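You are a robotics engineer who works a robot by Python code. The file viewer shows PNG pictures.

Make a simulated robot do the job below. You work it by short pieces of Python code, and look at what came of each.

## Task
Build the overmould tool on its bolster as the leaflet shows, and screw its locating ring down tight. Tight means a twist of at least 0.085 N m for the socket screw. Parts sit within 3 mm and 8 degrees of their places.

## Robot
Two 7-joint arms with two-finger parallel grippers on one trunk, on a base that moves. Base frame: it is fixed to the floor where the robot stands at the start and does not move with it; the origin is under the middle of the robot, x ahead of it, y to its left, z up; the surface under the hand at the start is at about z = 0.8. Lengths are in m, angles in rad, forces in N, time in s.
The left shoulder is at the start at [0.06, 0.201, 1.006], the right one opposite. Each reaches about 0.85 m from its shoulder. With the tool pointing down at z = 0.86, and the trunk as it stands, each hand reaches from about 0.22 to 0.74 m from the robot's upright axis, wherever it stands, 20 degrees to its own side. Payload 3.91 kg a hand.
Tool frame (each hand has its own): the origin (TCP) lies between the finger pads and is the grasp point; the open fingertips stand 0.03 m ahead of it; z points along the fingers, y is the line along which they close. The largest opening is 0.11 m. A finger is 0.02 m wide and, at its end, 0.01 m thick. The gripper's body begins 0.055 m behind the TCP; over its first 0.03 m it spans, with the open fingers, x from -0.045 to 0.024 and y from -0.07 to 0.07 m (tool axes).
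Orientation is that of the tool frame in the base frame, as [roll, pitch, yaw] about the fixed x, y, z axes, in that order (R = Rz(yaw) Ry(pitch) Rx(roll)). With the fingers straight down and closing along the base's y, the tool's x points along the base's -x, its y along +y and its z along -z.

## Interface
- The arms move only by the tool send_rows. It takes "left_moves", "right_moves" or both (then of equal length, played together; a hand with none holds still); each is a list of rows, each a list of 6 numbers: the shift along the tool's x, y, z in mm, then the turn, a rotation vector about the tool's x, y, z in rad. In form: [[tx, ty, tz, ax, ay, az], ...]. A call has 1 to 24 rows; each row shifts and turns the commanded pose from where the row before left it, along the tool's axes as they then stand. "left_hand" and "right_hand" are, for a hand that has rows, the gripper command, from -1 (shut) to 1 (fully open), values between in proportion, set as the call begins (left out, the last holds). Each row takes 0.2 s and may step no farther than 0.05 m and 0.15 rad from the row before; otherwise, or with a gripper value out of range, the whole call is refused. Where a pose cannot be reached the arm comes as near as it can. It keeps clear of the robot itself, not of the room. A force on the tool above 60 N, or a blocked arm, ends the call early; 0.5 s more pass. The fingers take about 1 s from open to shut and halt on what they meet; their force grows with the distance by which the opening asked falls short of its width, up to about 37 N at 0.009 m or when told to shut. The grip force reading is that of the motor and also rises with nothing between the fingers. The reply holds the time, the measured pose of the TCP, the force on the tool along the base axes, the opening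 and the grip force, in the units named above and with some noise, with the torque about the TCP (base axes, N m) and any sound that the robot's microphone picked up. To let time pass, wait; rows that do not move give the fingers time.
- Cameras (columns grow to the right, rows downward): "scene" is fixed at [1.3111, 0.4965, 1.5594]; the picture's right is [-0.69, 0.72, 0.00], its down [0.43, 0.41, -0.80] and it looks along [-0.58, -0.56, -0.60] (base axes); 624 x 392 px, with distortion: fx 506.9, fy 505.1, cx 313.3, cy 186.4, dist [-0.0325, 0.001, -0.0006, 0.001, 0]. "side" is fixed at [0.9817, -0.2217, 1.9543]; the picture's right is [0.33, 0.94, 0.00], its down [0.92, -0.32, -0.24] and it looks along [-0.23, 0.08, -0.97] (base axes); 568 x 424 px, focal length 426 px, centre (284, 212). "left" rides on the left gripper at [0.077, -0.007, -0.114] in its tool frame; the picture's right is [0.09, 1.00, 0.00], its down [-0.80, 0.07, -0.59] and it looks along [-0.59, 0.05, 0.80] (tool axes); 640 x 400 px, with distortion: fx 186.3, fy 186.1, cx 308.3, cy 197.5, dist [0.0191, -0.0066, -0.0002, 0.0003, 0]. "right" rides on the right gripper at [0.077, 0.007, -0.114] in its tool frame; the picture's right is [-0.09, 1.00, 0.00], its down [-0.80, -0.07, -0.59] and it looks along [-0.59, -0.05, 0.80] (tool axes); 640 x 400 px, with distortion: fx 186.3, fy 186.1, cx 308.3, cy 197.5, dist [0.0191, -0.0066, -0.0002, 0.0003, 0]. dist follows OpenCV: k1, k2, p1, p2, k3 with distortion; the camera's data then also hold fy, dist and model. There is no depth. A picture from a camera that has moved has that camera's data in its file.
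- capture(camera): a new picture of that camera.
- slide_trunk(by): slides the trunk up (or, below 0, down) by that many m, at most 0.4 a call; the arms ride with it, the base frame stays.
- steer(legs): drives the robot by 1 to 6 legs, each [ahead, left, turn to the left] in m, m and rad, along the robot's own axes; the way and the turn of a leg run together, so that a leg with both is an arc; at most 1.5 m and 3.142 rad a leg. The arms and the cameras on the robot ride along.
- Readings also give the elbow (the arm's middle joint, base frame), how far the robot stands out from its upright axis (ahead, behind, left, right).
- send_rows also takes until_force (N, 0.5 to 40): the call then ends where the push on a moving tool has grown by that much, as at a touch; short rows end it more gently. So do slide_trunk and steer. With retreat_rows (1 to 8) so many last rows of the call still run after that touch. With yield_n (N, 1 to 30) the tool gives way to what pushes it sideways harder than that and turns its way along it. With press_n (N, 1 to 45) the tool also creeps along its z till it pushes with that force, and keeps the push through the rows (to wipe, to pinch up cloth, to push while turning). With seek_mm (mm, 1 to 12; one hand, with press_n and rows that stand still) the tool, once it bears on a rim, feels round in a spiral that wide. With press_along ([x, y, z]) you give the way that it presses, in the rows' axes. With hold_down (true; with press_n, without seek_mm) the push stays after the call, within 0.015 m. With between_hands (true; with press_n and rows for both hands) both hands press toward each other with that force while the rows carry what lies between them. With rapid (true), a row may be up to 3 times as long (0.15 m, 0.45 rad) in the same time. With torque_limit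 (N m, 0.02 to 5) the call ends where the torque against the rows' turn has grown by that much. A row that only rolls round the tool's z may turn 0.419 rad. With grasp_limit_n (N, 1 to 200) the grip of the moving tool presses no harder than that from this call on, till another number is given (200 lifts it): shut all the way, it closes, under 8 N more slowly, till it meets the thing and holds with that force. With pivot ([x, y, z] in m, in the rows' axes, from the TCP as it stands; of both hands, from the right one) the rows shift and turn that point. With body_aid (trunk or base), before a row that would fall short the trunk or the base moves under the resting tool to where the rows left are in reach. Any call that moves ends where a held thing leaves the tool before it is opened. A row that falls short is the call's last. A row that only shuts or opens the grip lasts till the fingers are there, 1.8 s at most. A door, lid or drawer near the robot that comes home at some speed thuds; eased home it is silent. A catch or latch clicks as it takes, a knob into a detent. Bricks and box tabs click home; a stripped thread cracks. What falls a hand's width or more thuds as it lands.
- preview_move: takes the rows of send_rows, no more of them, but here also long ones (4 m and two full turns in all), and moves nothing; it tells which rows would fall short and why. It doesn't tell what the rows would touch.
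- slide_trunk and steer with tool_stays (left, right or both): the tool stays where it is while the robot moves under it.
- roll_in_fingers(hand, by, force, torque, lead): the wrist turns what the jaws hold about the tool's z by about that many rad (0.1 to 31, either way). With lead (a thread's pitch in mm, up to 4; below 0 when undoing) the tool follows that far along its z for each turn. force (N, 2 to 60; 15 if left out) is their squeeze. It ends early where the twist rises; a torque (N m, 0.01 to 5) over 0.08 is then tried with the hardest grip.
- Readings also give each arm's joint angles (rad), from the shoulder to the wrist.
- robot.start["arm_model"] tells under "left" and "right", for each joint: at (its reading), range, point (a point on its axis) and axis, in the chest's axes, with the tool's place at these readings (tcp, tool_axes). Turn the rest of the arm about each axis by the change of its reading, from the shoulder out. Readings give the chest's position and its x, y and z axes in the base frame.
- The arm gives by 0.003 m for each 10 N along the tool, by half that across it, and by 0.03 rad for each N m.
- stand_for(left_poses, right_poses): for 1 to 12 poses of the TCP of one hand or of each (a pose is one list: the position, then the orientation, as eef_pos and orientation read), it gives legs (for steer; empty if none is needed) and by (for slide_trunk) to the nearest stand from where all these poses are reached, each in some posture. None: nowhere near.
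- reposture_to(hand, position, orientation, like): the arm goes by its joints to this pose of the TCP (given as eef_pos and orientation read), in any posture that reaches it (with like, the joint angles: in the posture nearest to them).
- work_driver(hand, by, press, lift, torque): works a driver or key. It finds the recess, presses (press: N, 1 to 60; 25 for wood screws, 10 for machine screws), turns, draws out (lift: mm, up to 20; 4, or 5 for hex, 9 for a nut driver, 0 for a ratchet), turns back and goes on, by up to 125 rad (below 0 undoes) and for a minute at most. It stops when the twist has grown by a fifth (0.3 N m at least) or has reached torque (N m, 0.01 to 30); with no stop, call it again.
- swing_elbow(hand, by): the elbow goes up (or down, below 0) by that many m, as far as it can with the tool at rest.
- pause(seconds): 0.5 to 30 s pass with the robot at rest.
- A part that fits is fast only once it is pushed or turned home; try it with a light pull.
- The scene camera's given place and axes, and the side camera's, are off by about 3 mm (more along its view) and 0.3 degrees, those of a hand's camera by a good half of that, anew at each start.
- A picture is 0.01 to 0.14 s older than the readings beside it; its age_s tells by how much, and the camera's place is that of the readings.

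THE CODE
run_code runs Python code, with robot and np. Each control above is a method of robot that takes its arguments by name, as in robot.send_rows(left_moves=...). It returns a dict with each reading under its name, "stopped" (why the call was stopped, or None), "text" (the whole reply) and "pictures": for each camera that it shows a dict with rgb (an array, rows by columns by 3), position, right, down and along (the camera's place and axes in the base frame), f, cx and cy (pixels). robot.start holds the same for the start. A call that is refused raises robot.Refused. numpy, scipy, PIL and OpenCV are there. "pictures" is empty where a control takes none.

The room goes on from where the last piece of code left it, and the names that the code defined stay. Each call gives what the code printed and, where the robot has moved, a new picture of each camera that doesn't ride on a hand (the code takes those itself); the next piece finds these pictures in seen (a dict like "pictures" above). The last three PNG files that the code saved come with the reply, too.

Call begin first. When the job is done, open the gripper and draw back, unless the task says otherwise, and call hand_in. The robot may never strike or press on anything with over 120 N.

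Request:
begin()

```text
The code runs in /workdir/runs/start0.
t: 0.0
left_eef_pos: [0.426, 0.1331, 1.0609]
left_orientation: [-3.141, 0.0, 3.139]
left_force: [0.2, 0.5, 0.2]
left_ft_torque: [-0.01, -0.04, -0.02]
left_finger_gap: 0.11
left_grasp_force: 0.1
left_joint angles: [-0.454, 0.302, -0.068, 1.604, -0.309, 1.381, 0.468]
left_elbow: [0.1499, 0.2714, 1.3259]
right_eef_pos: [0.3959, -0.2032, 1.1526]
right_orientation: [-3.141, -0.001, 3.138]
right_force: [0.8, 1.1, 0.2]
right_ft_torque: [0.0, 0.0, -0.01]
right_finger_gap: 0.1098
right_grasp_force: 0.1
right_joint angles: [-0.117, 0.134, 0.262, 1.454, -0.361, 1.684, 0.361]
right_elbow: [0.1032, -0.309, 1.3222]
trunk travel left (down, up): [-0.45, 0.14]
robot x, y, heading: [0.0013, 0.001, -0.001]
stands out: [0.476, 0.287, 0.341, 0.385]
chest position: [0.0008, -0.0009, 1.005]
chest axes: [[1.0, 0.0, -0.0015], [0.0, 1.0, 0.0002], [0.0015, -0.0002, 1.0]]
at 0 s; pictures: scene, side
```

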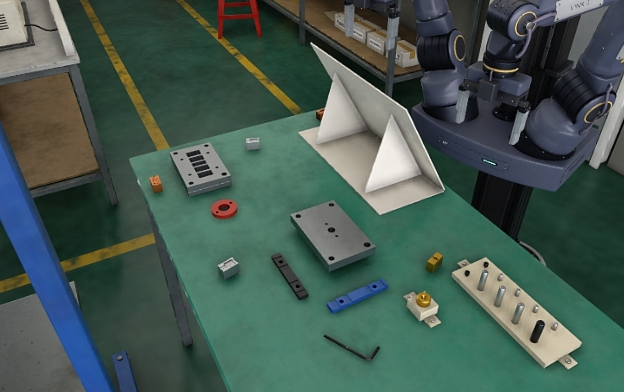

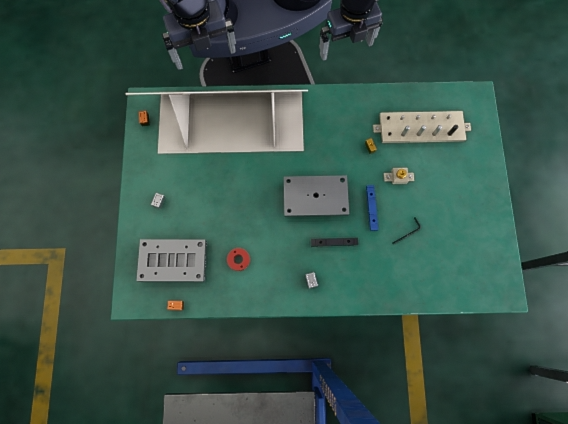

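```python
from PIL import Image
import cv2, json
print(robot.start.keys())
print(robot.start['arm_model'])
def save(a,name,s=1):
    im=Image.fromarray(np.asarray(a).astype(np.uint8))
    if s!=1: im=im.resize((int(im.width*s),int(im.height*s)),Image.LANCZOS)
    im.save(name)
L=robot.capture(camera='left'); R=robot.capture(camera='right')
print(L['text'])
print({k:v for k,v in L['pictures']['left'].items() if k!='rgb'})
save(L['pictures']['left']['rgb'],'l.png',2); save(R['pictures']['right']['rgb'],'r.png',2)
save(robot.start['pictures']['side']['rgb'][60:340,100:540],'side.png',3.5)
```

```text
dict_keys(['stopped', 'text', 't', 'left_eef_pos', 'left_orientation', 'left_force', 'left_ft_torque', 'left_finger_gap', 'left_grasp_force', 'left_joint angles', 'left_elbow', 'right_eef_pos', 'right_orientation', 'right_force', 'right_ft_torque', 'right_finger_gap', 'right_grasp_force', 'right_joint angles', 'right_elbow', 'trunk travel left (down, up)', 'robot x, y, heading', 'stands out', 'chest position', 'chest axes', 'pictures', 'arm_model'])
{'left': {'at': [-0.45379, 0.30177, -0.06772, 1.60326, -0.30857, 1.38125, 0.4674], 'range': [[-2.25147, 2.25147], [-1.46608, 2.05949], [-2.56563, 2.56563], [0.03491, 2.6529], [-2.86234, 2.86234], [-2.00713, 2.00713], [-3.00197, 3.00197]], 'point': [[0.0587, 0.1464, -0.1509], [0.0585, 0.2016, 0.0003], [0.0855, 0.2224, 0.0958], [0.1484, 0.2709, 0.3187], [0.2359, 0.2267, 0.3001], [0.422, 0.1326, 0.2608], [0.4222, 0.1326, 0.1908]], 'axis': [[-0.0014, 0.3431, 0.9393], [0.4389, 0.8442, -0.3077], [-0.2658, -0.2051, -0.942], [0.3798, 0.8758, -0.2979], [-0.877, 0.4433, 0.1855], [0.4513, 0.8924, 0.0005], [-0.0029, 0.0009, 1.0]], 'slides': [False, False, False, False, False, False, False], 'tcp': [0.4226, 0.1324, 0.0558], 'tool_axes': [[-1.0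, 0.0008, -0.0029], [0.0008, 1.0, -0.0009], [0.0029, -0.0009, -1.0]]}, 'right': {'at': [-0.11641, 0.13439, 0.2618, 1.45334, -0.36146, 1.68442, 0.36059], 'range': [[-2.25147, 2.25147], [-1.46608, 2.05949], [-2.56563, 2.56563], [0.03491, 2.6529], [-2.86234, 2.86234], [-2.00713, 2.00713], [-3.00197, 3.00197]], 'point': [[0.0587, -0.1461, -0.1508], [0.0585, -0.2012, 0.0003], [0.0719, -0.2342, 0.0953], [0.103, -0.3111, 0.3169], [0.1959, -0.2762, 0.3284], [0.3931, -0.2021, 0.353], [0.3933, -0.2021, 0.283]], 'axis': [[0.0014, 0.3427, -0.9395], [-0.1166, 0.9331, 0.3402], [0.1316, -0.325, 0.9365], [-0.3673, 0.8615, 0.3506], [0.9298, 0.3494, 0.1156], [-0.3517, 0.9361, -0.0007], [0.0023, 0.0001, -1.0]], 'slides': [False, False, False, False, False, False, False], 'tcp': [0.3936, -0.202, 0.148], 'tool_axes': [[-1.0, 0.0012, -0.0023], [0.0012, 1.0, 0.0001], [0.0023, 0.0001, -1.0]]}}
taken
{'position': array([0.3486, 0.1255, 1.1741]), 'right': array([-8.650e-02,  9.963e-01, -1.000e-04]), 'down': array([0.8007, 0.0695, 0.595 ]), 'along': array([ 0.5928,  0.0514, -0.8038]), 'f': 186.3, 'cx': 308.3, 'cy': 197.5, 'fy': 186.1, 'dist': array([ 0.0191, -0.0066, -0.0002,  0.0003,  0.    ]), 'model': 'radial', 'age_s': 0.024}
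at 0 s; pictures: l.png, r.png, side.png
```

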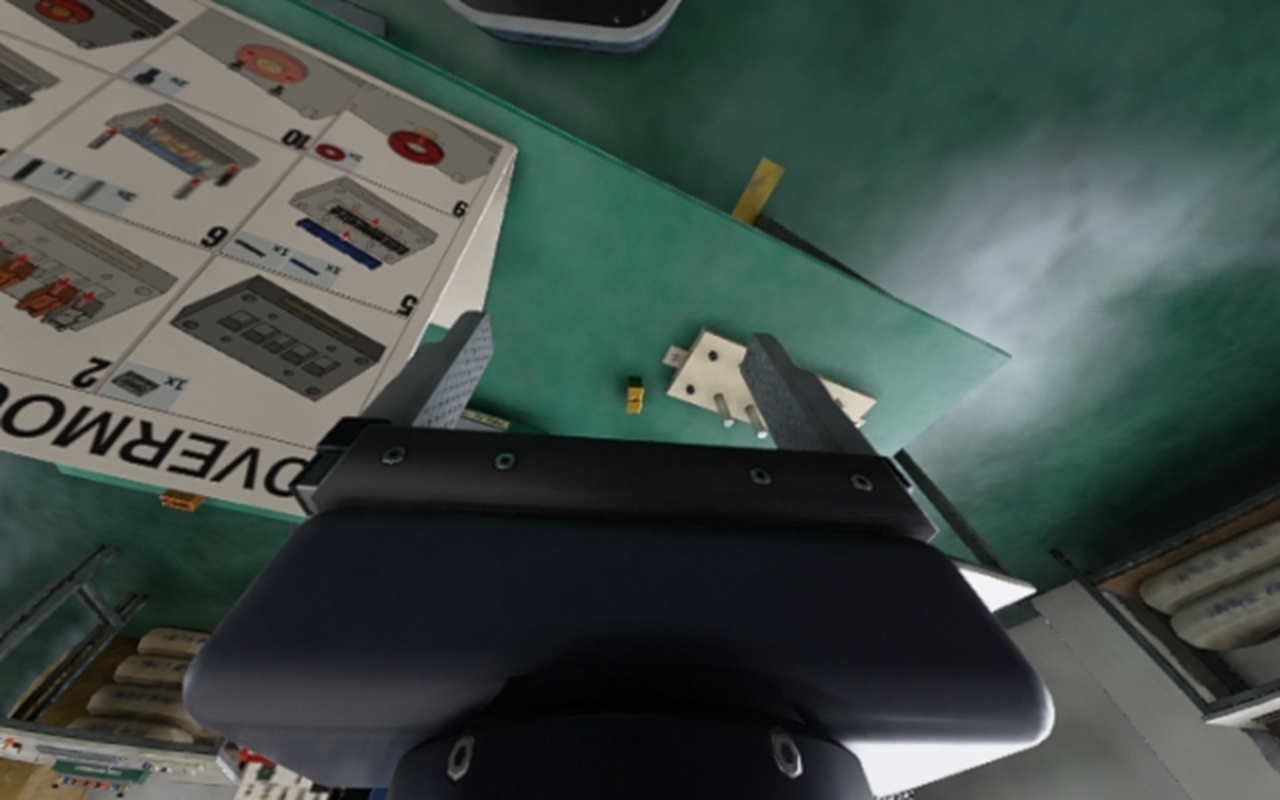

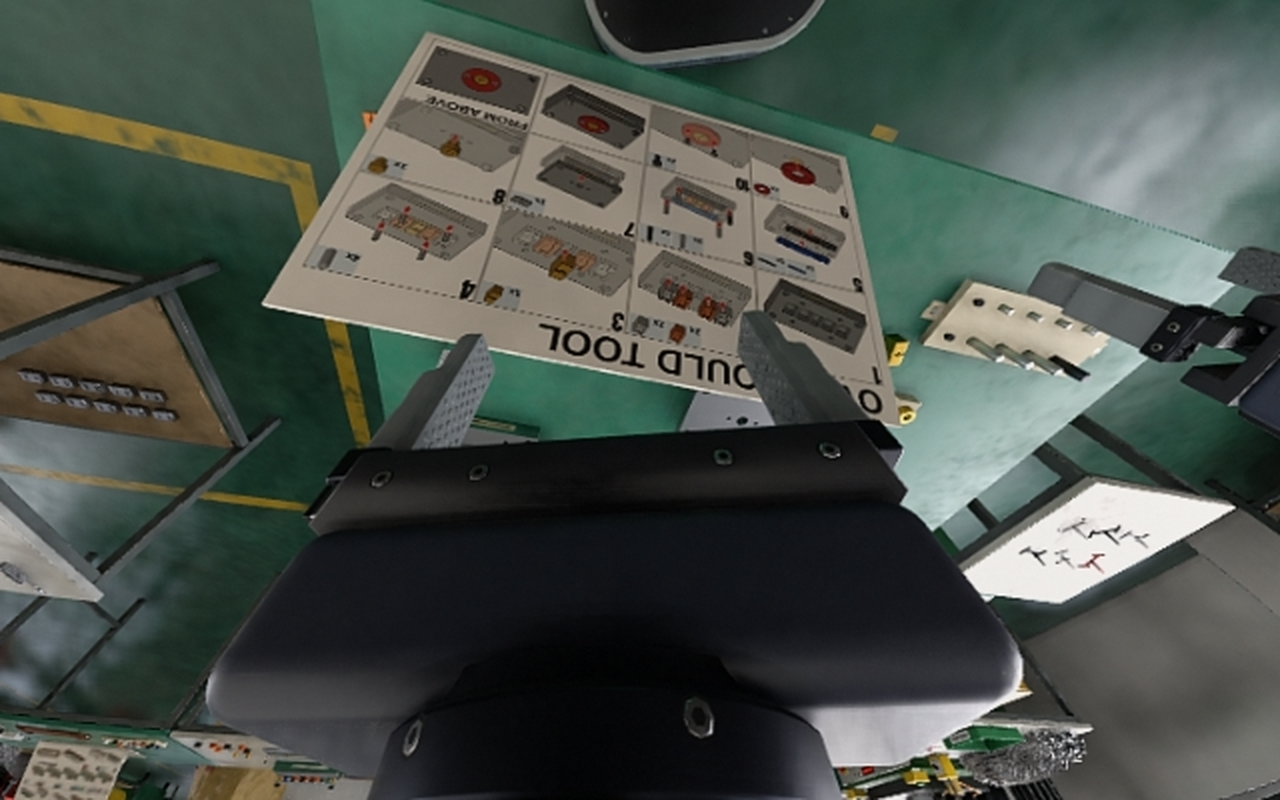

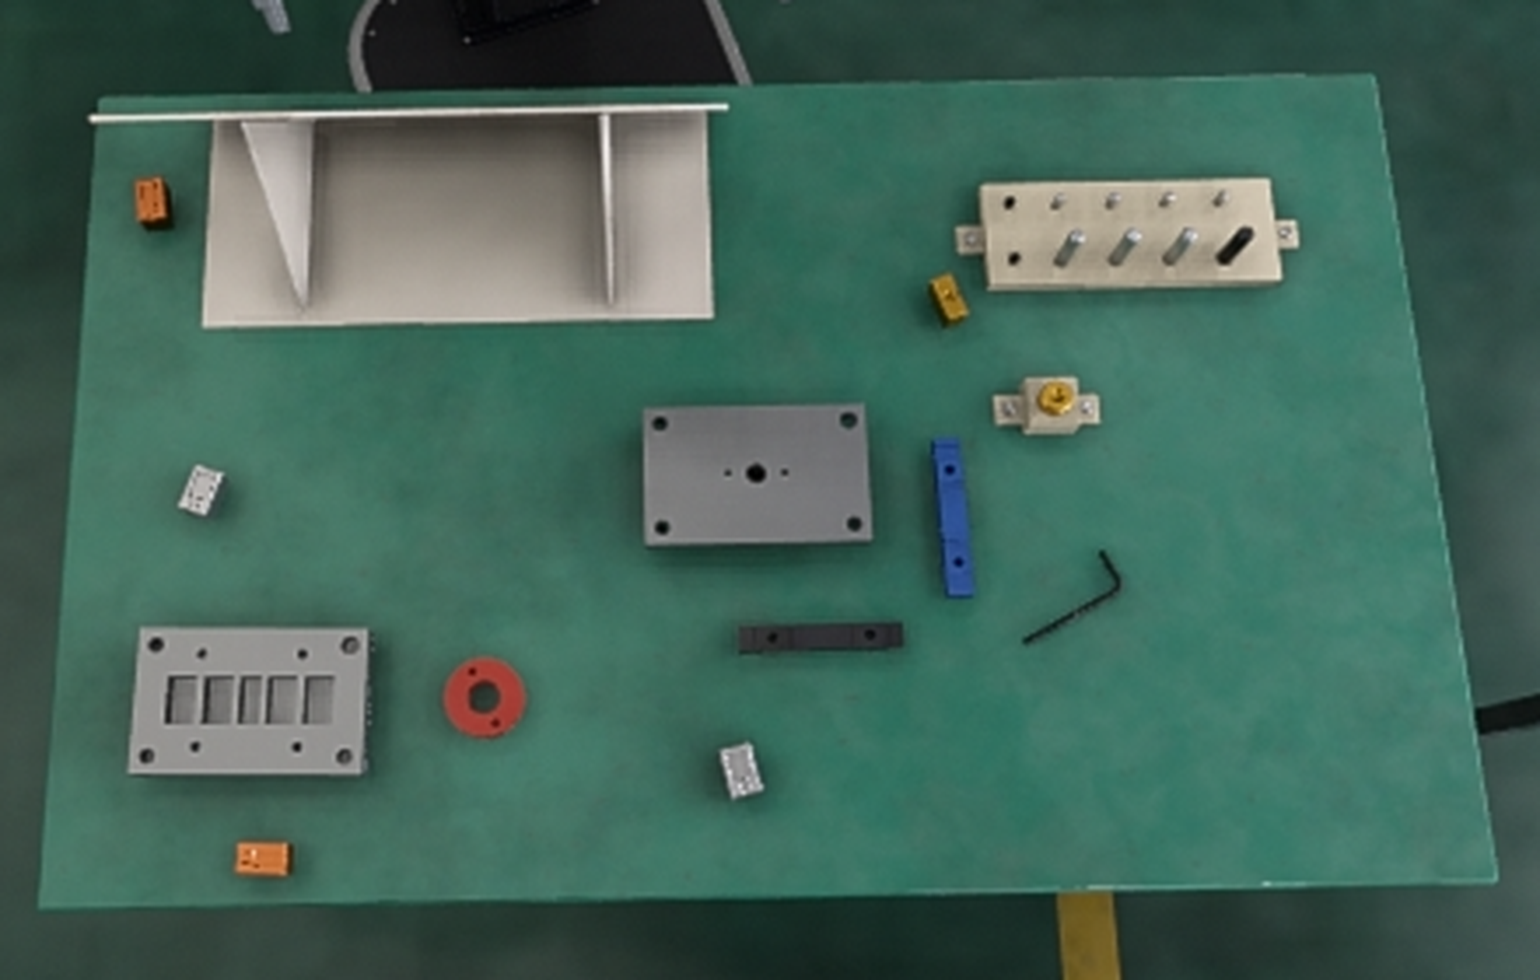

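```python
from scipy.spatial.transform import Rotation as Rot
np.set_printoptions(precision=4,suppress=True,linewidth=150)
P0=robot.start['pictures']
for k in P0: print(k,{a:b for a,b in P0[k].items() if a!='rgb'},P0[k]['rgb'].shape)
def Kd(p):
    K=np.array([[p['f'],0,p['cx']],[0,p.get('fy',p['f']),p['cy']],[0,0,1.]])
    d=np.array(p.get('dist',np.zeros(5)),float)
    return K,d
def Rc(p): 
    M=np.array([p['right'],p['down'],p['along']],float).T
    u,s,vt=np.linalg.svd(M); return u@vt
def ray(p,uv):
    K,d=Kd(p); n=cv2.undistortPointsIter(np.array(uv,float).reshape(-1,1,2),K,d,None,None,(3,50,1e-9)).reshape(-1,2)
    v=np.c_[n,np.ones(len(n))]@Rc(p).T
    return v/np.linalg.norm(v,axis=1,keepdims=True)
def onz(p,uv,z):
    v=ray(p,uv); o=np.array(p['position']); r=o+v*((z-o[2])/v[:,2])[:,None]
    return r[0] if np.ndim(uv)==1 else r
def proj(p,X):
    K,d=Kd(p); Xc=(np.array(X,float).reshape(-1,3)-p['position'])@Rc(p)
    uv,_=cv2.projectPoints(Xc,np.zeros(3),np.zeros(3),K,d); uv=uv.reshape(-1,2)
    return uv[0] if np.ndim(X)==1 else uv
def tri(obs):
    A=np.zeros((3,3));b=np.zeros(3)
    for p,uv in obs:
        v=ray(p,uv)[0];M=np.eye(3)-np.outer(v,v);A+=M;b+=M@np.array(p['position'])
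    X=np.linalg.solve(A,b)
    return X,[np.round(proj(p,X)-uv,1) for p,uv in obs]
sd=P0['side'];sc=P0['scene']
f=lambda x,y:(100+(x+.5)/3.5-.5,60+(y+.5)/3.5-.5)
for n,s,c in [('tabFarR',f(40,908),(130,158)),('ring',f(484,697),(224,208)),('top centre',f(756,473),(331,229)),('leaf top R',f(91,119),(311,43)),('leaf top L',f(727,106),(406,106)),('foot far L',f(713,317),(380,214)),('foot far R',f(204,326),(298,132)),('foot nearL',f(707,112),(445,190)),('bush',f(1056,397),(424,296))]:
    print(n,tri([(sd,s),(sc,c)]))
for n,s in dict(t1=f(100,97),t2=f(1374,75),t3=f(1497,882),t4=f(40,908),bolster=f(250,700),ring=f(484,697),o1=f(152,203),o2=f(263,858),w1=f(200,490),w2=f(741,770),gold=f(948,298),top=f(756,473),blue=f(953,517),black=f(820,637),rack=f(1130,235),bush=f(1050,408),key=f(1075,615)).items():
    print(n,onz(sd,s,0.81))
save(sc['rgb'][80:392,120:624],'scene.png',3)
```

```text
scene {'position': array([1.3111, 0.4965, 1.5594]), 'right': array([-0.6947,  0.7193,  0.    ]), 'down': array([ 0.4294,  0.4147, -0.8023]), 'along': array([-0.577 , -0.5574, -0.597 ]), 'f': 506.9, 'cx': 313.3, 'cy': 186.4, 'fy': 505.1, 'dist': array([-0.0325,  0.001 , -0.0006,  0.001 ,  0.    ]), 'model': 'radial', 'age_s': 0.106} (392, 624, 3)
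right {'position': array([ 0.3192, -0.1949,  1.2666]), 'right': array([0.09  , 0.9959, 0.001 ]), 'down': array([ 0.801 , -0.073 ,  0.5943]), 'along': array([ 0.5919, -0.0527, -0.8043]), 'f': 186.3, 'cx': 308.3, 'cy': 197.5, 'fy': 186.1, 'dist': array([ 0.0191, -0.0066, -0.0002,  0.0003,  0.    ]), 'model': 'radial', 'age_s': 0.026} (400, 640, 3)
left {'position': array([0.3486, 0.1255, 1.1741]), 'right': array([-0.0865,  0.9963, -0.0001]), 'down': array([0.8007, 0.0695, 0.595 ]), 'along': array([ 0.5928,  0.0514, -0.8038]), 'f': 186.3, 'cx': 308.3, 'cy': 197.5, 'fy': 186.1, 'dist': array([ 0.0191, -0.0066, -0.0002,  0.0003,  0.    ]), 'model': 'radial', 'age_s': 0.024} (400, 640, 3)
side {'position': array([ 0.9817, -0.2217,  1.9543]), 'right': array([0.3283, 0.9446, 0.    ]), 'down': array([ 0.9168, -0.3187, -0.2406]), 'along': array([-0.2272,  0.079 , -0.9706]), 'f': 425.5, 'cx': 284.0, 'cy': 212.0, 'age_s': 0.081} (424, 568, 3)
tabFarR (array([ 0.8371, -0.6493,  0.809 ]), [array([ 0. , -0.1]), array([-0.1,  0. ])])
ring (array([ 0.7971, -0.2885,  0.8157]), [array([-0. ,  0.1]), array([ 0.2, -0. ])])
top centre (array([ 0.706 , -0.0354,  0.8483]), [array([-0. ,  0.2]), array([ 0.2, -0.1])])
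leaf top R (array([ 0.391 , -0.4011,  1.0717]), [array([ 0. , -0.1]), array([-0.1,  0.1])])
leaf top L (array([ 0.5232, -0.0057,  1.0804]), [array([ 0.1, -0.3]), array([-0.3,  0.2])])
foot far L (array([ 0.56  , -0.0162,  0.8128]), [array([ 0. , -0.1]), array([-0.1,  0.1])])
foot far R (array([ 0.4329, -0.4122,  0.8156]), [array([-0. ,  0.2]), array([ 0.2, -0.1])])
foot nearL (array([0.3829, 0.0427, 0.8157]), [array([ 0.3, -0.8]), array([-0.9,  0.4])])
bush (array([0.7234, 0.2097, 0.8453]), [array([ 0.1, -0.2]), array([-0.3,  0.1])])
t1 [ 0.1986 -0.4422  0.81  ]
t2 [0.5367 0.5942 0.81  ]
t3 [1.177  0.3851 0.81  ]
t4 [ 0.8375 -0.649   0.81  ]
bolster [ 0.7388 -0.4596  0.81  ]
ring [ 0.7958 -0.2886  0.81  ]
o1 [ 0.3089 -0.4253  0.81  ]
o2 [ 0.8569 -0.4822  0.81  ]
w1 [ 0.5637 -0.4522  0.81  ]
w2 [ 0.9132 -0.1207  0.81  ]
gold [0.6071 0.1726 0.81  ]
top [ 0.696  -0.0286  0.81  ]
blue [0.7815 0.1065 0.81  ]
black [ 0.837  -0.0274  0.81  ]
rack [0.6046 0.3369 0.81  ]
bush [0.7227 0.2148 0.81  ]
key [0.8861 0.1669 0.81  ]
at 0 s; pictures: scene.png
```

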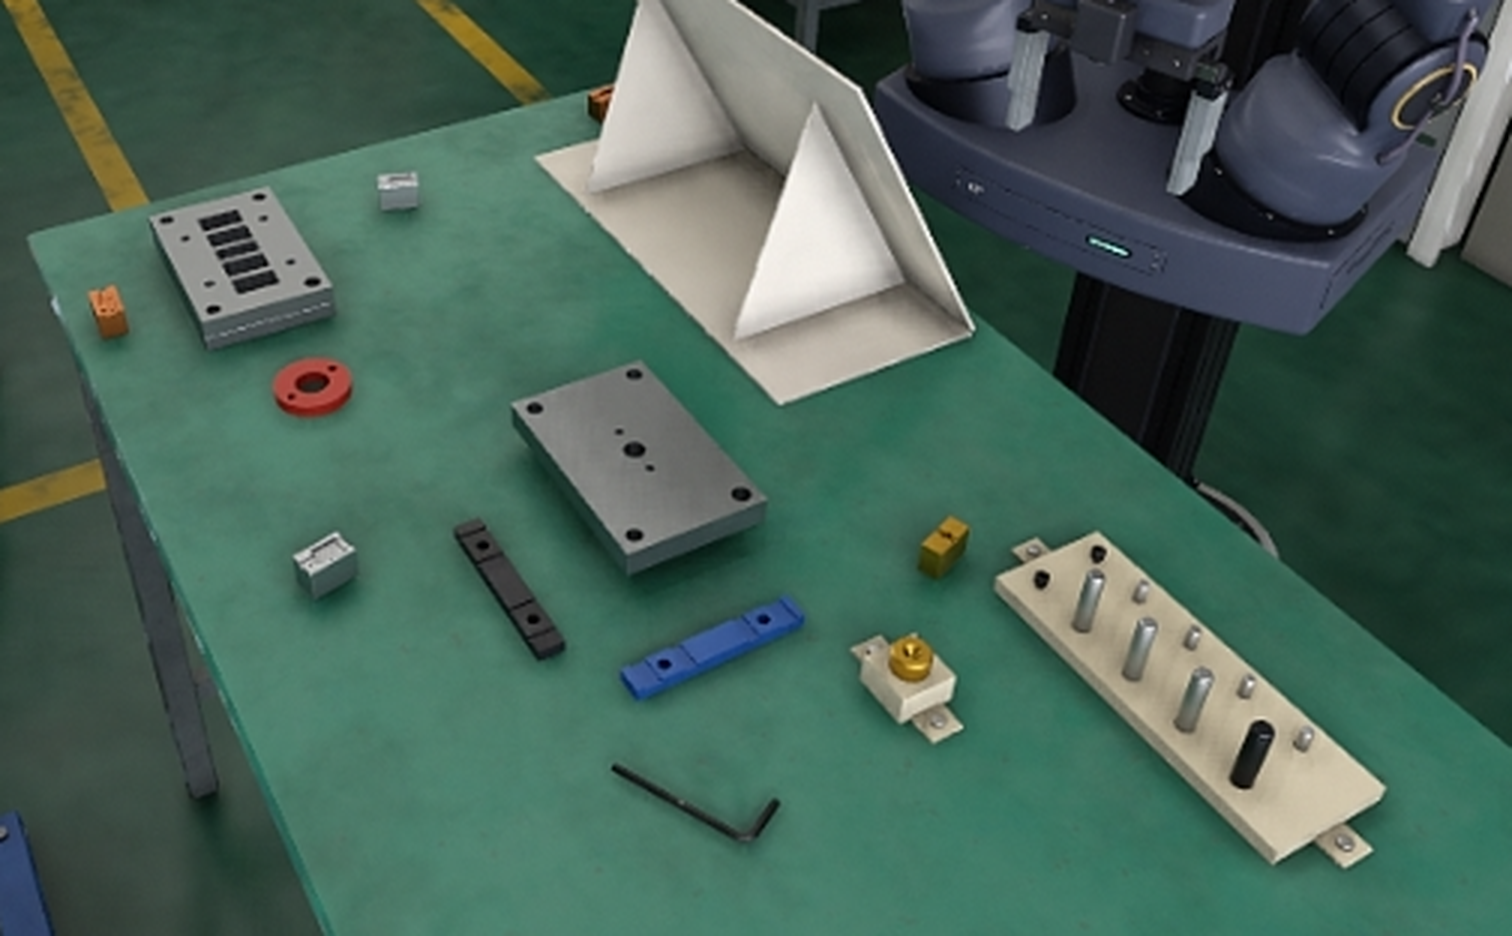

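```python
print(L.keys())
for n,uv in dict(shelfleg1=(302,45),shelfleg2=(388,95),stool=(260,38),white=(597,168),leftbenchleg=(113,205),tableleg=(187,345),hoist=(120,355)).items(): print(n,onz(sc,uv,0))
for n,uv in dict(hoistlegend=(178,362),hoistleg2=(330,360),blk=(522,265),blk2=(530,370),base1=(200,75),base2=(314,82)).items(): print(n,onz(sd,uv,0.05))
print(onz(sd,(164,394),0.8),onz(sd,(164,394),0.2))
save(sc['rgb'],'scene.png',2.2); save(sd['rgb'],'side.png',2.2)
```

```text
dict_keys(['stopped', 'text', 'taken', 'pictures'])
shelfleg1 [-1.5482 -2.396   0.    ]
shelfleg2 [-1.3036 -1.321   0.    ]
stool [-1.4143 -2.7707  0.    ]
white [-1.3946  0.0391  0.    ]
leftbenchleg [ 0.6025 -1.5637 -0.    ]
tableleg [ 0.8215 -0.616   0.    ]
hoist [ 1.0153 -0.7523  0.    ]
hoistlegend [ 1.0073 -0.7064  0.05  ]
hoistleg2 [ 1.2114 -0.0948  0.05  ]
blk [1.1161 0.8586 0.05  ]
blk2 [1.5261 0.6887 0.05  ]
base1 [-0.2703 -0.2321  0.05  ]
base2 [-0.0461  0.294   0.05  ]
[ 1.0595 -0.5698  0.8   ] [ 1.0999 -0.7507  0.2   ]
at 0 s; pictures: scene.png, side.png
```

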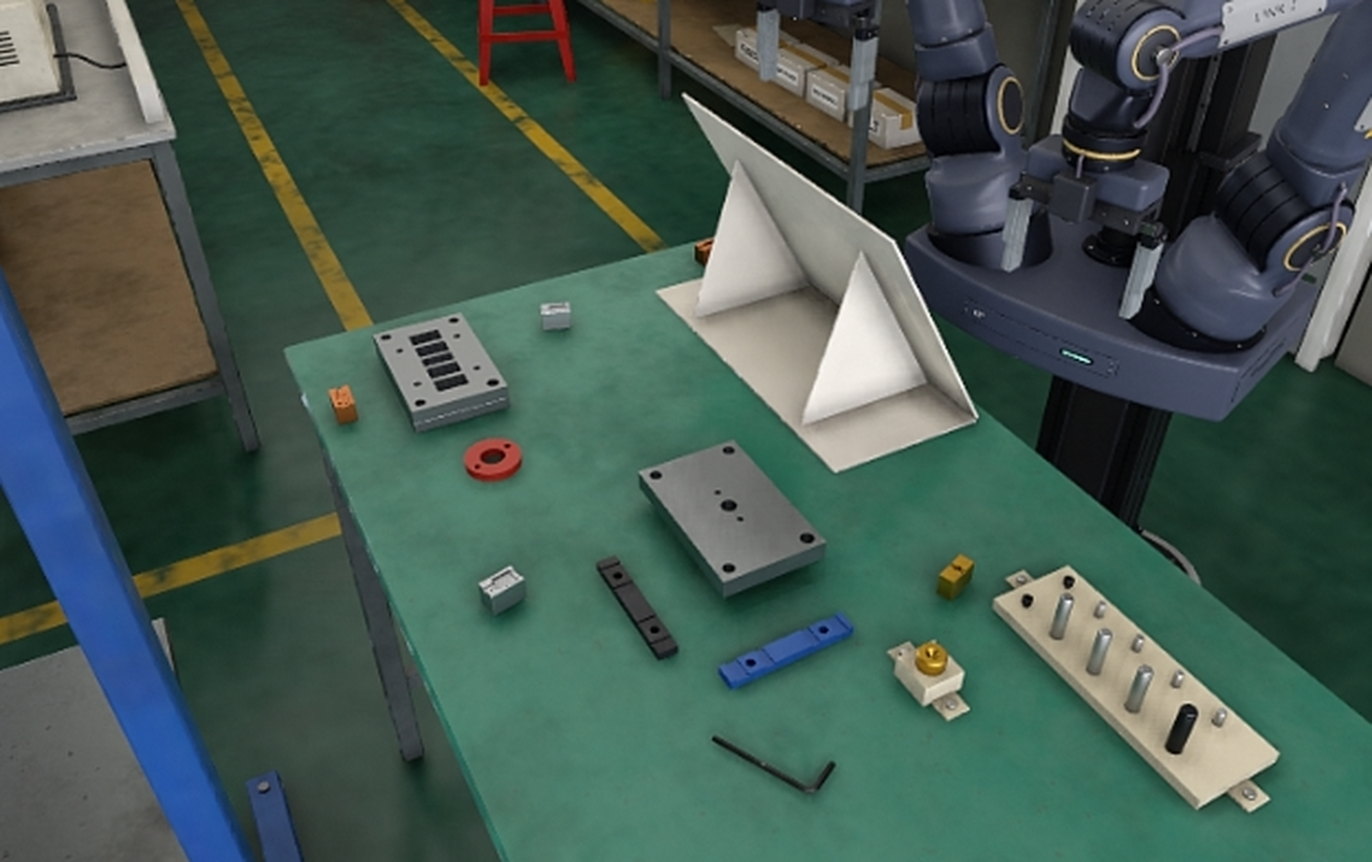

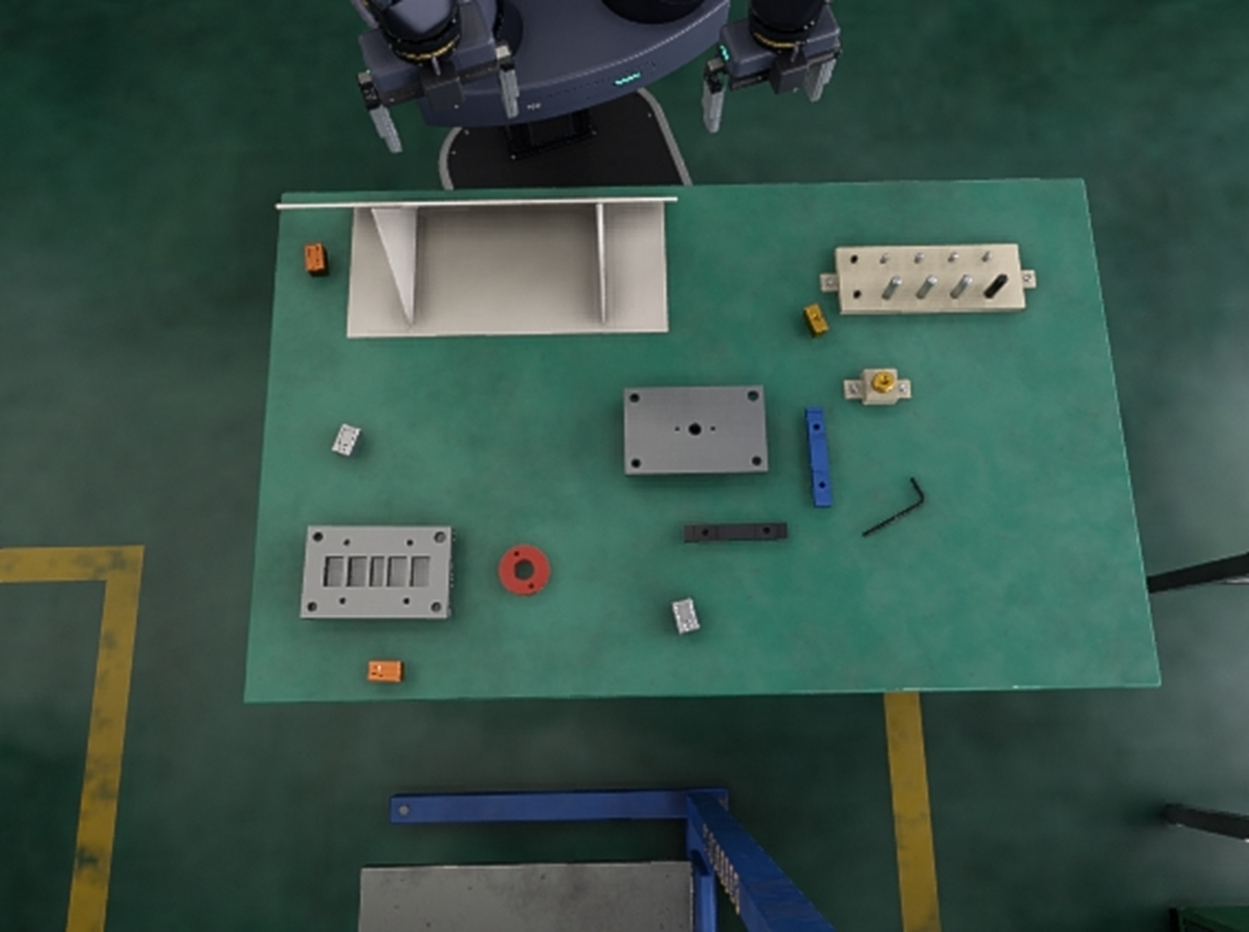

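```python
TH=np.radians(-18.06)
RT=Rot.from_euler('z',TH).as_matrix()   # table frame -> base
def T2B(p): return RT@np.array(p,float)
def B2T(p): return np.array(p,float)@RT
S={}
def upd(r):
    for k,v in r.items():
        if k not in('pictures',): S[k]=v
    return r
upd(robot.start)
def pos(h): return np.array(S[h+'_eef_pos'],float)
def ori(h): return Rot.from_euler('xyz',S[h+'_orientation']).as_matrix()
def eul(Rm): return list(Rot.from_matrix(Rm).as_euler('xyz'))
def Rdown(yaw_deg=0,pitch_deg=0):
    # table frame: yaw 0 = fingers close along table Y, camera on the -X side; pitch tips the fingers away from camera side
    return RT@Rot.from_euler('z',yaw_deg,degrees=True).as_matrix()@Rot.from_euler('y',-pitch_deg,degrees=True).as_matrix()@np.diag([-1.,1,-1])
def mkrows(p0,R0,p1,R1,step=0.04,astep=0.12,nmin=1):
    d=p1-p0; rv=Rot.from_matrix(R0.T@R1).as_rotvec()
    n=max(nmin,int(np.ceil(max(np.linalg.norm(d)/step,np.linalg.norm(rv)/astep))))
    rows=[];Rk=R0.copy();dR=Rot.from_rotvec(rv/n).as_matrix()
    for i in range(n):
        rows.append([float(x) for x in np.r_[Rk.T@d/n*1000,rv/n]]); Rk=Rk@dR
    return rows
def brief(h):
    Rm=RT.T@ori(h)
    yaw=np.degrees(np.arctan2(-Rm[0,1],Rm[1,1]))
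    return f"{h} T={B2T(pos(h))} yaw={yaw:.1f} z={Rm[:,2].round(3)} F={B2T(S[h+'_force']).round(1)} gap={S[h+'_finger_gap']} g={S[h+'_grasp_force']}"
def send(h,rows,grip=None,**kw):
    a={h+'_moves':rows}
    if grip is not None: a[h+'_hand']=grip
    r=upd(robot.send_rows(**a,**kw))
    if r['stopped']: print('STOPPED:',r['stopped'])
    return r
def goto(h,pT,R1=None,grip=None,step=0.04,astep=0.12,quiet=False,**kw):
    p1=T2B(pT); R0=ori(h); R1=R0 if R1 is None else R1
    rows=mkrows(pos(h),R0,p1,R1,step,astep)
    for i in range(0,len(rows),24):
        r=send(h,rows[i:i+24],grip if i==0 else None,**kw)
        if r['stopped']: break
    e=np.linalg.norm(pos(h)-p1); ea=np.linalg.norm(Rot.from_matrix(ori(h).T@R1).as_rotvec())
    if not quiet or e>0.004 or ea>0.03: print(brief(h),f'err {e*1000:.1f}mm {np.degrees(ea):.1f}deg')
    return r
def prev(h,pT,R1=None):
    R0=ori(h); R1=R0 if R1 is None else R1
    rows=mkrows(pos(h),R0,T2B(pT),R1,4,7)
    r=robot.preview_move(**{h+'_moves':rows}); print(r['text']); return r
def cap(c): return robot.capture(camera=c)['pictures'][c]
def base():
    x,y,a=S['robot x, y, heading']; p=B2T([x,y,0]); return np.array([p[0],p[1],np.degrees(a-TH)])
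def drive(X,Y,hd,**kw):
    # straight leg then turn (table frame, heading in deg)
    b=base(); a=np.radians(b[2]); d=np.array([X-b[0],Y-b[1]])
    ah=d@[np.cos(a),np.sin(a)]; le=d@[-np.sin(a),np.cos(a)]
    legs=[]
    if np.hypot(ah,le)>0.004: legs.append([float(ah),float(le),0.])
    t=np.radians((hd-b[2]+180)%360-180)
    if abs(t)>0.01: legs.append([0.,0.,float(t)])
    if not legs: return
    r=upd(robot.steer(legs=legs,**kw))
    print('base',base(),'stopped',r['stopped'],'out',S['stands out']); return r
for i in range(3):
    r=upd(robot.pause(seconds=0.5)); print(pos('right'),S['right_orientation'],S['robot x, y, heading'],S['right_force'])
print(r['text'])
r=drive(-0.2,0.12,0); print(r['text'])
print(brief('left'));print(brief('right'))
```

```text
[ 0.3957 -0.2034  1.153 ] [3.14, -0.002, 3.138] [0.0013, 0.001, -0.001] [0.1, 0.0, 0.0]
[ 0.3956 -0.2034  1.153 ] [-3.141, -0.002, 3.138] [0.0013, 0.001, -0.001] [0.4, -0.1, -0.7]
[ 0.3956 -0.2034  1.1529] [-3.141, -0.002, 3.138] [0.0013, 0.001, -0.001] [-0.5, -0.1, -0.8]
t: 1.5
left_eef_pos: [0.426, 0.1334, 1.0607]
left_orientation: [-3.141, -0.001, 3.137]
left_force: [-1.0, -0.4, 0.5]
left_mean force: [0.23, 0.16, 0.16]
left_ft_torque: [-0.01, 0.0, 0.01]
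left_finger_gap: 0.11
left_grasp_force: 0.0
left_joint angles: [-0.454, 0.302, -0.068, 1.604, -0.309, 1.382, 0.466]
left_elbow: [0.1499, 0.2714, 1.3259]
right_eef_pos: [0.3956, -0.2034, 1.1529]
right_orientation: [-3.141, -0.002, 3.138]
right_force: [-0.5, -0.1, -0.8]
right_mean force: [0.29, 0.12, 0.03]
right_ft_torque: [0.0, -0.03, -0.02]
right_finger_gap: 0.1098
right_grasp_force: 0.0
right_joint angles: [-0.117, 0.134, 0.262, 1.452, -0.361, 1.686, 0.36]
right_elbow: [0.1032, -0.309, 1.3222]
trunk travel left (down, up): [-0.45, 0.14]
robot x, y, heading: [0.0013, 0.001, -0.001]
stands out: [0.476, 0.287, 0.341, 0.385]
chest position: [0.0008, -0.0009, 1.005]
chest axes: [[1.0, 0.0, -0.0015], [0.0, 1.0, 0.0002], [0.0015, -0.0002, 1.0]]
base [-0.197   0.1203 -0.1028] stopped None out [0.476, 0.287, 0.341, 0.385]
t: 4.3
left_eef_pos: [0.2959, 0.1688, 1.0603]
left_orientation: [-3.141, -0.002, 2.825]
left_force: [0.6, -0.5, 0.1]
left_ft_torque: [-0.01, 0.03, 0.0]
left_finger_gap: 0.11
left_grasp_force: 0.1
left_joint angles: [-0.454, 0.302, -0.068, 1.602, -0.309, 1.382, 0.468]
left_elbow: [0.0778, 0.3843, 1.3217]
right_eef_pos: [0.1659, -0.1402, 1.1517]
right_orientation: [3.14, -0.002, 2.826]
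right_force: [-0.8, -0.4, -0.4]
right_ft_torque: [-0.01, 0.0, 0.03]
right_finger_gap: 0.1098
right_grasp_force: 0.1
right_joint angles: [-0.117, 0.136, 0.262, 1.452, -0.361, 1.684, 0.361]
right_elbow: [-0.1477, -0.1515, 1.3211]
trunk travel left (down, up): [-0.45, 0.14]
robot x, y, heading: [-0.15, 0.1754, -0.317]
stands out: [0.476, 0.287, 0.341, 0.385]
chest position: [-0.1484, 0.1755, 1.0062]
chest axes: [[0.9502, -0.3115, -0.0015], [0.3115, 0.9502, 0.0001], [0.0014, -0.0005, 1.0]]
left T=[0.229  0.2522 1.0603] yaw=-0.1 z=[-0.002 -0.001 -1.   ] F=[ 0.7 -0.3  0.1] gap=0.11 g=0.1
right T=[ 0.2012 -0.0819  1.1517] yaw=-0.0 z=[-0.002  0.002 -1.   ] F=[-0.6 -0.6 -0.4] gap=0.1098 g=0.1
at 4 s; pictures: scene, side
```

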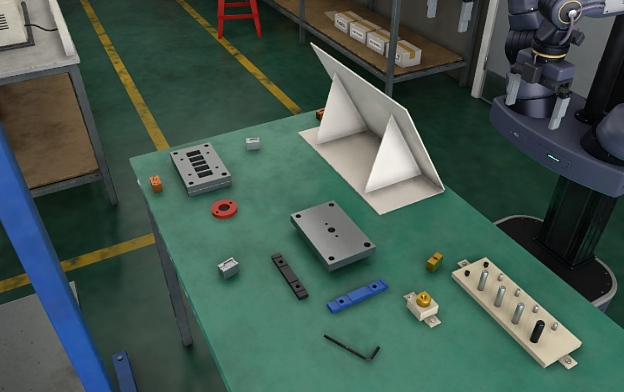

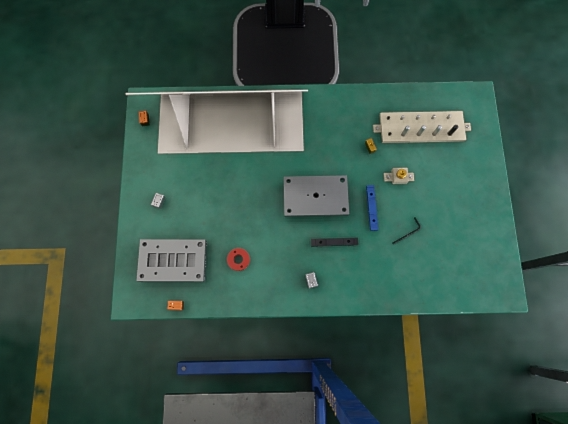

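```python
LB=np.array([0.351,0.158,0.815]); LU=np.array([0.147,0,0.261]);LU/=np.linalg.norm(LU); LN=np.array([-LU[2],0,LU[0]]); LR=np.array([0,-1.,0])
def leafpt(a,b,d=0): return LB+LR*a+LU*b+LN*d   # a from left, b from the bottom
Rl=Rdown(0,60)
p=leafpt(0.21,0.12,0.15); print(p)
prev('right',p,Rl)
```

```text
[ 0.2792 -0.052   0.9932]
every row is in reach
at 4 s; pictures: scene, side
```

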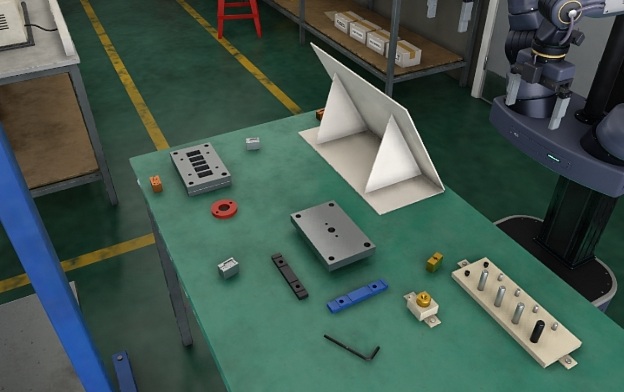

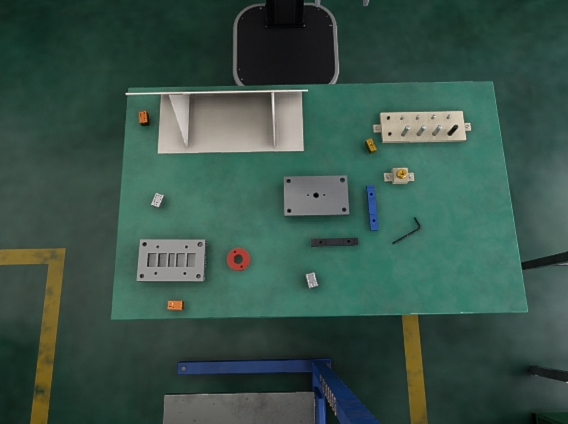

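```python
goto('right',p,Rl)
c=cap('right')
def rect(c,fn,a0,a1,b0,b1,res):
    A,Bb=np.meshgrid(np.arange(a0,a1,res),np.arange(b1,b0,-res))
    X=fn(A.reshape(-1,1),Bb.reshape(-1,1))@RT.T
    K,d=Kd(c); Xc=(X-c['position'])@Rc(c); x=Xc[:,0]/Xc[:,2]; y=Xc[:,1]/Xc[:,2]; r2=x*x+y*y
    k=1+d[0]*r2+d[1]*r2*r2
    u=K[0,0]*(x*k+2*d[2]*x*y+d[3]*(r2+2*x*x))+K[0,2]; v=K[1,1]*(y*k+d[2]*(r2+2*y*y)+2*d[3]*x*y)+K[1,2]
    bad=(Xc[:,2]<=0)|(r2>5); u[bad]=-99
    return cv2.remap(np.ascontiguousarray(c['rgb']),u.reshape(A.shape).astype(np.float32),v.reshape(A.shape).astype(np.float32),cv2.INTER_LANCZOS4)
save(c['rgb'][::-1,::-1],'r.png',2)
save(rect(c,leafpt,-0.02,0.44,-0.02,0.32,0.0003),'rect.png')
```

```text
right T=[ 0.2808 -0.0533  0.9937] yaw=-0.1 z=[ 0.864 -0.002 -0.504] F=[ 0.8 -0.3 -0.9] gap=0.1098 g=0.0 err 2.1mm 0.3deg
at 7 s; pictures: scene, side, r.png, rect.png
```

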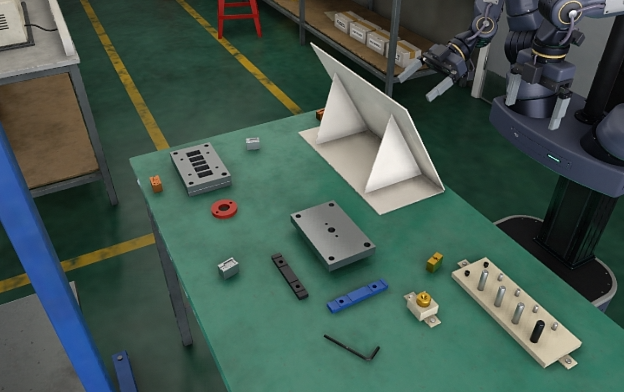

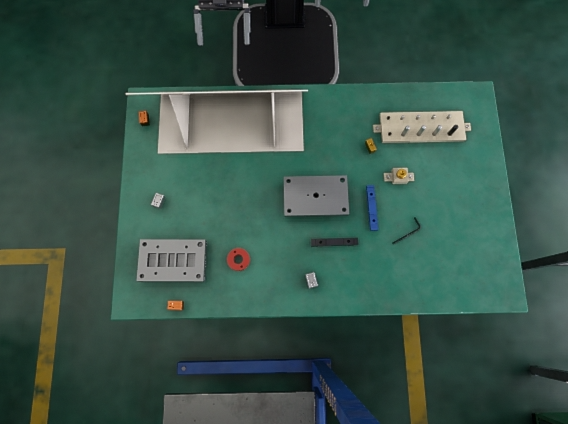

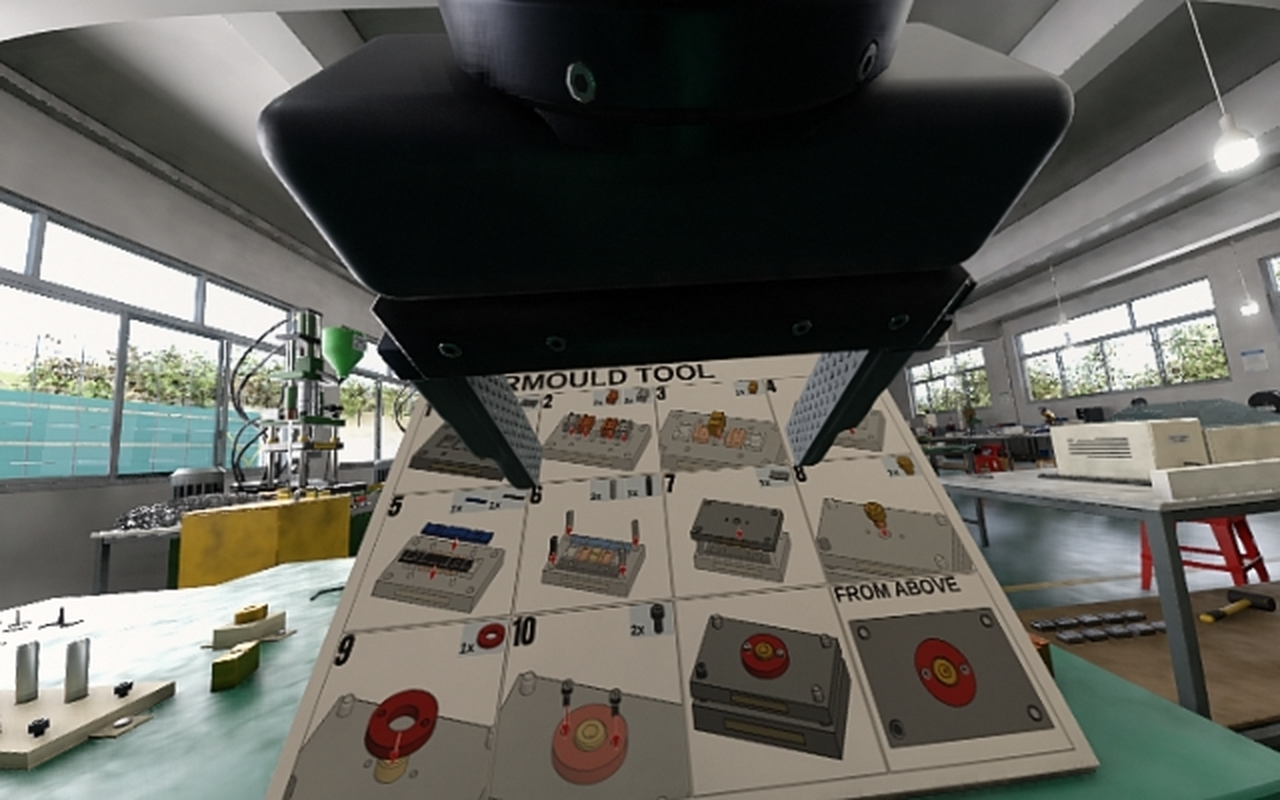

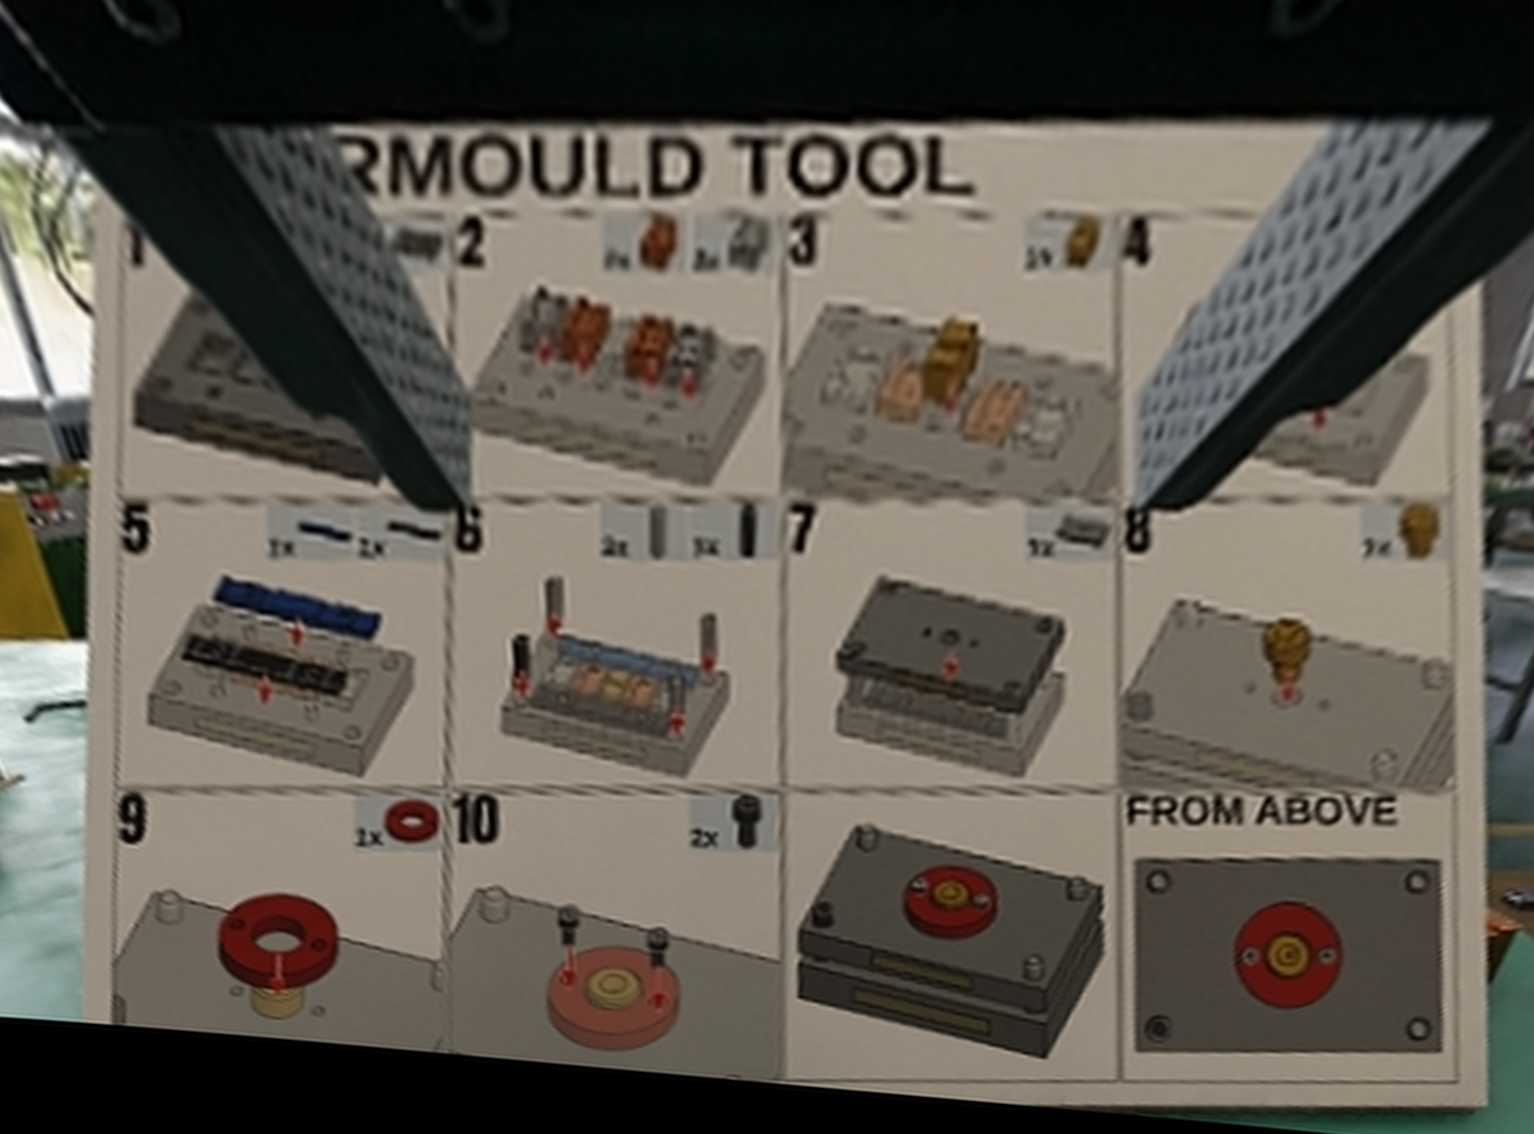

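```python
leaf={}
for j,b in enumerate([0.214,0.127,0.04]):
    order=[0,1,2,3] if j%2==0 else [3,2,1,0]
    for i in order:
        a=0.065+0.1*i
        goto('right',leafpt(a,b+0.066,0.055),Rl,quiet=True)
        leaf[(j,i)]=[cap('right') for _ in range(3)]
def panel(j,i,res=0.00014):
    a=0.065+0.1*i;b=[0.214,0.127,0.04][j]
    im=np.mean([rect(c,leafpt,a-0.054,a+0.054,b-0.047,b+0.047,res).astype(float) for c in leaf[(j,i)]],0)
    return np.clip(im*1.35,0,255)
goto('right',leafpt(0.21,0.2,0.15),Rl)
save(np.vstack([np.hstack([panel(0,0),panel(0,1)]),np.hstack([panel(0,2),panel(0,3)])]),'p1.png')
save(np.vstack([np.hstack([panel(1,0),panel(1,1)]),np.hstack([panel(1,2),panel(1,3)])]),'p2.png')
save(np.vstack([np.hstack([panel(2,0),panel(2,1)]),np.hstack([panel(2,2),panel(2,3)])]),'p3.png')
```

```text
right T=[ 0.3576 -0.2101  0.9336] yaw=-0.1 z=[ 0.869 -0.004 -0.495] F=[ 1.2 -0.  -0.2] gap=0.1098 g=0.1 err 4.0mm 0.5deg
right T=[ 0.3187 -0.0506  1.0647] yaw=-0.3 z=[ 0.866 -0.005 -0.5  ] F=[-1.7  0.4  0.3] gap=0.1098 g=0.1 err 2.3mm 0.3deg
at 25 s; pictures: scene, side, p1.png, p2.png, p3.png
```

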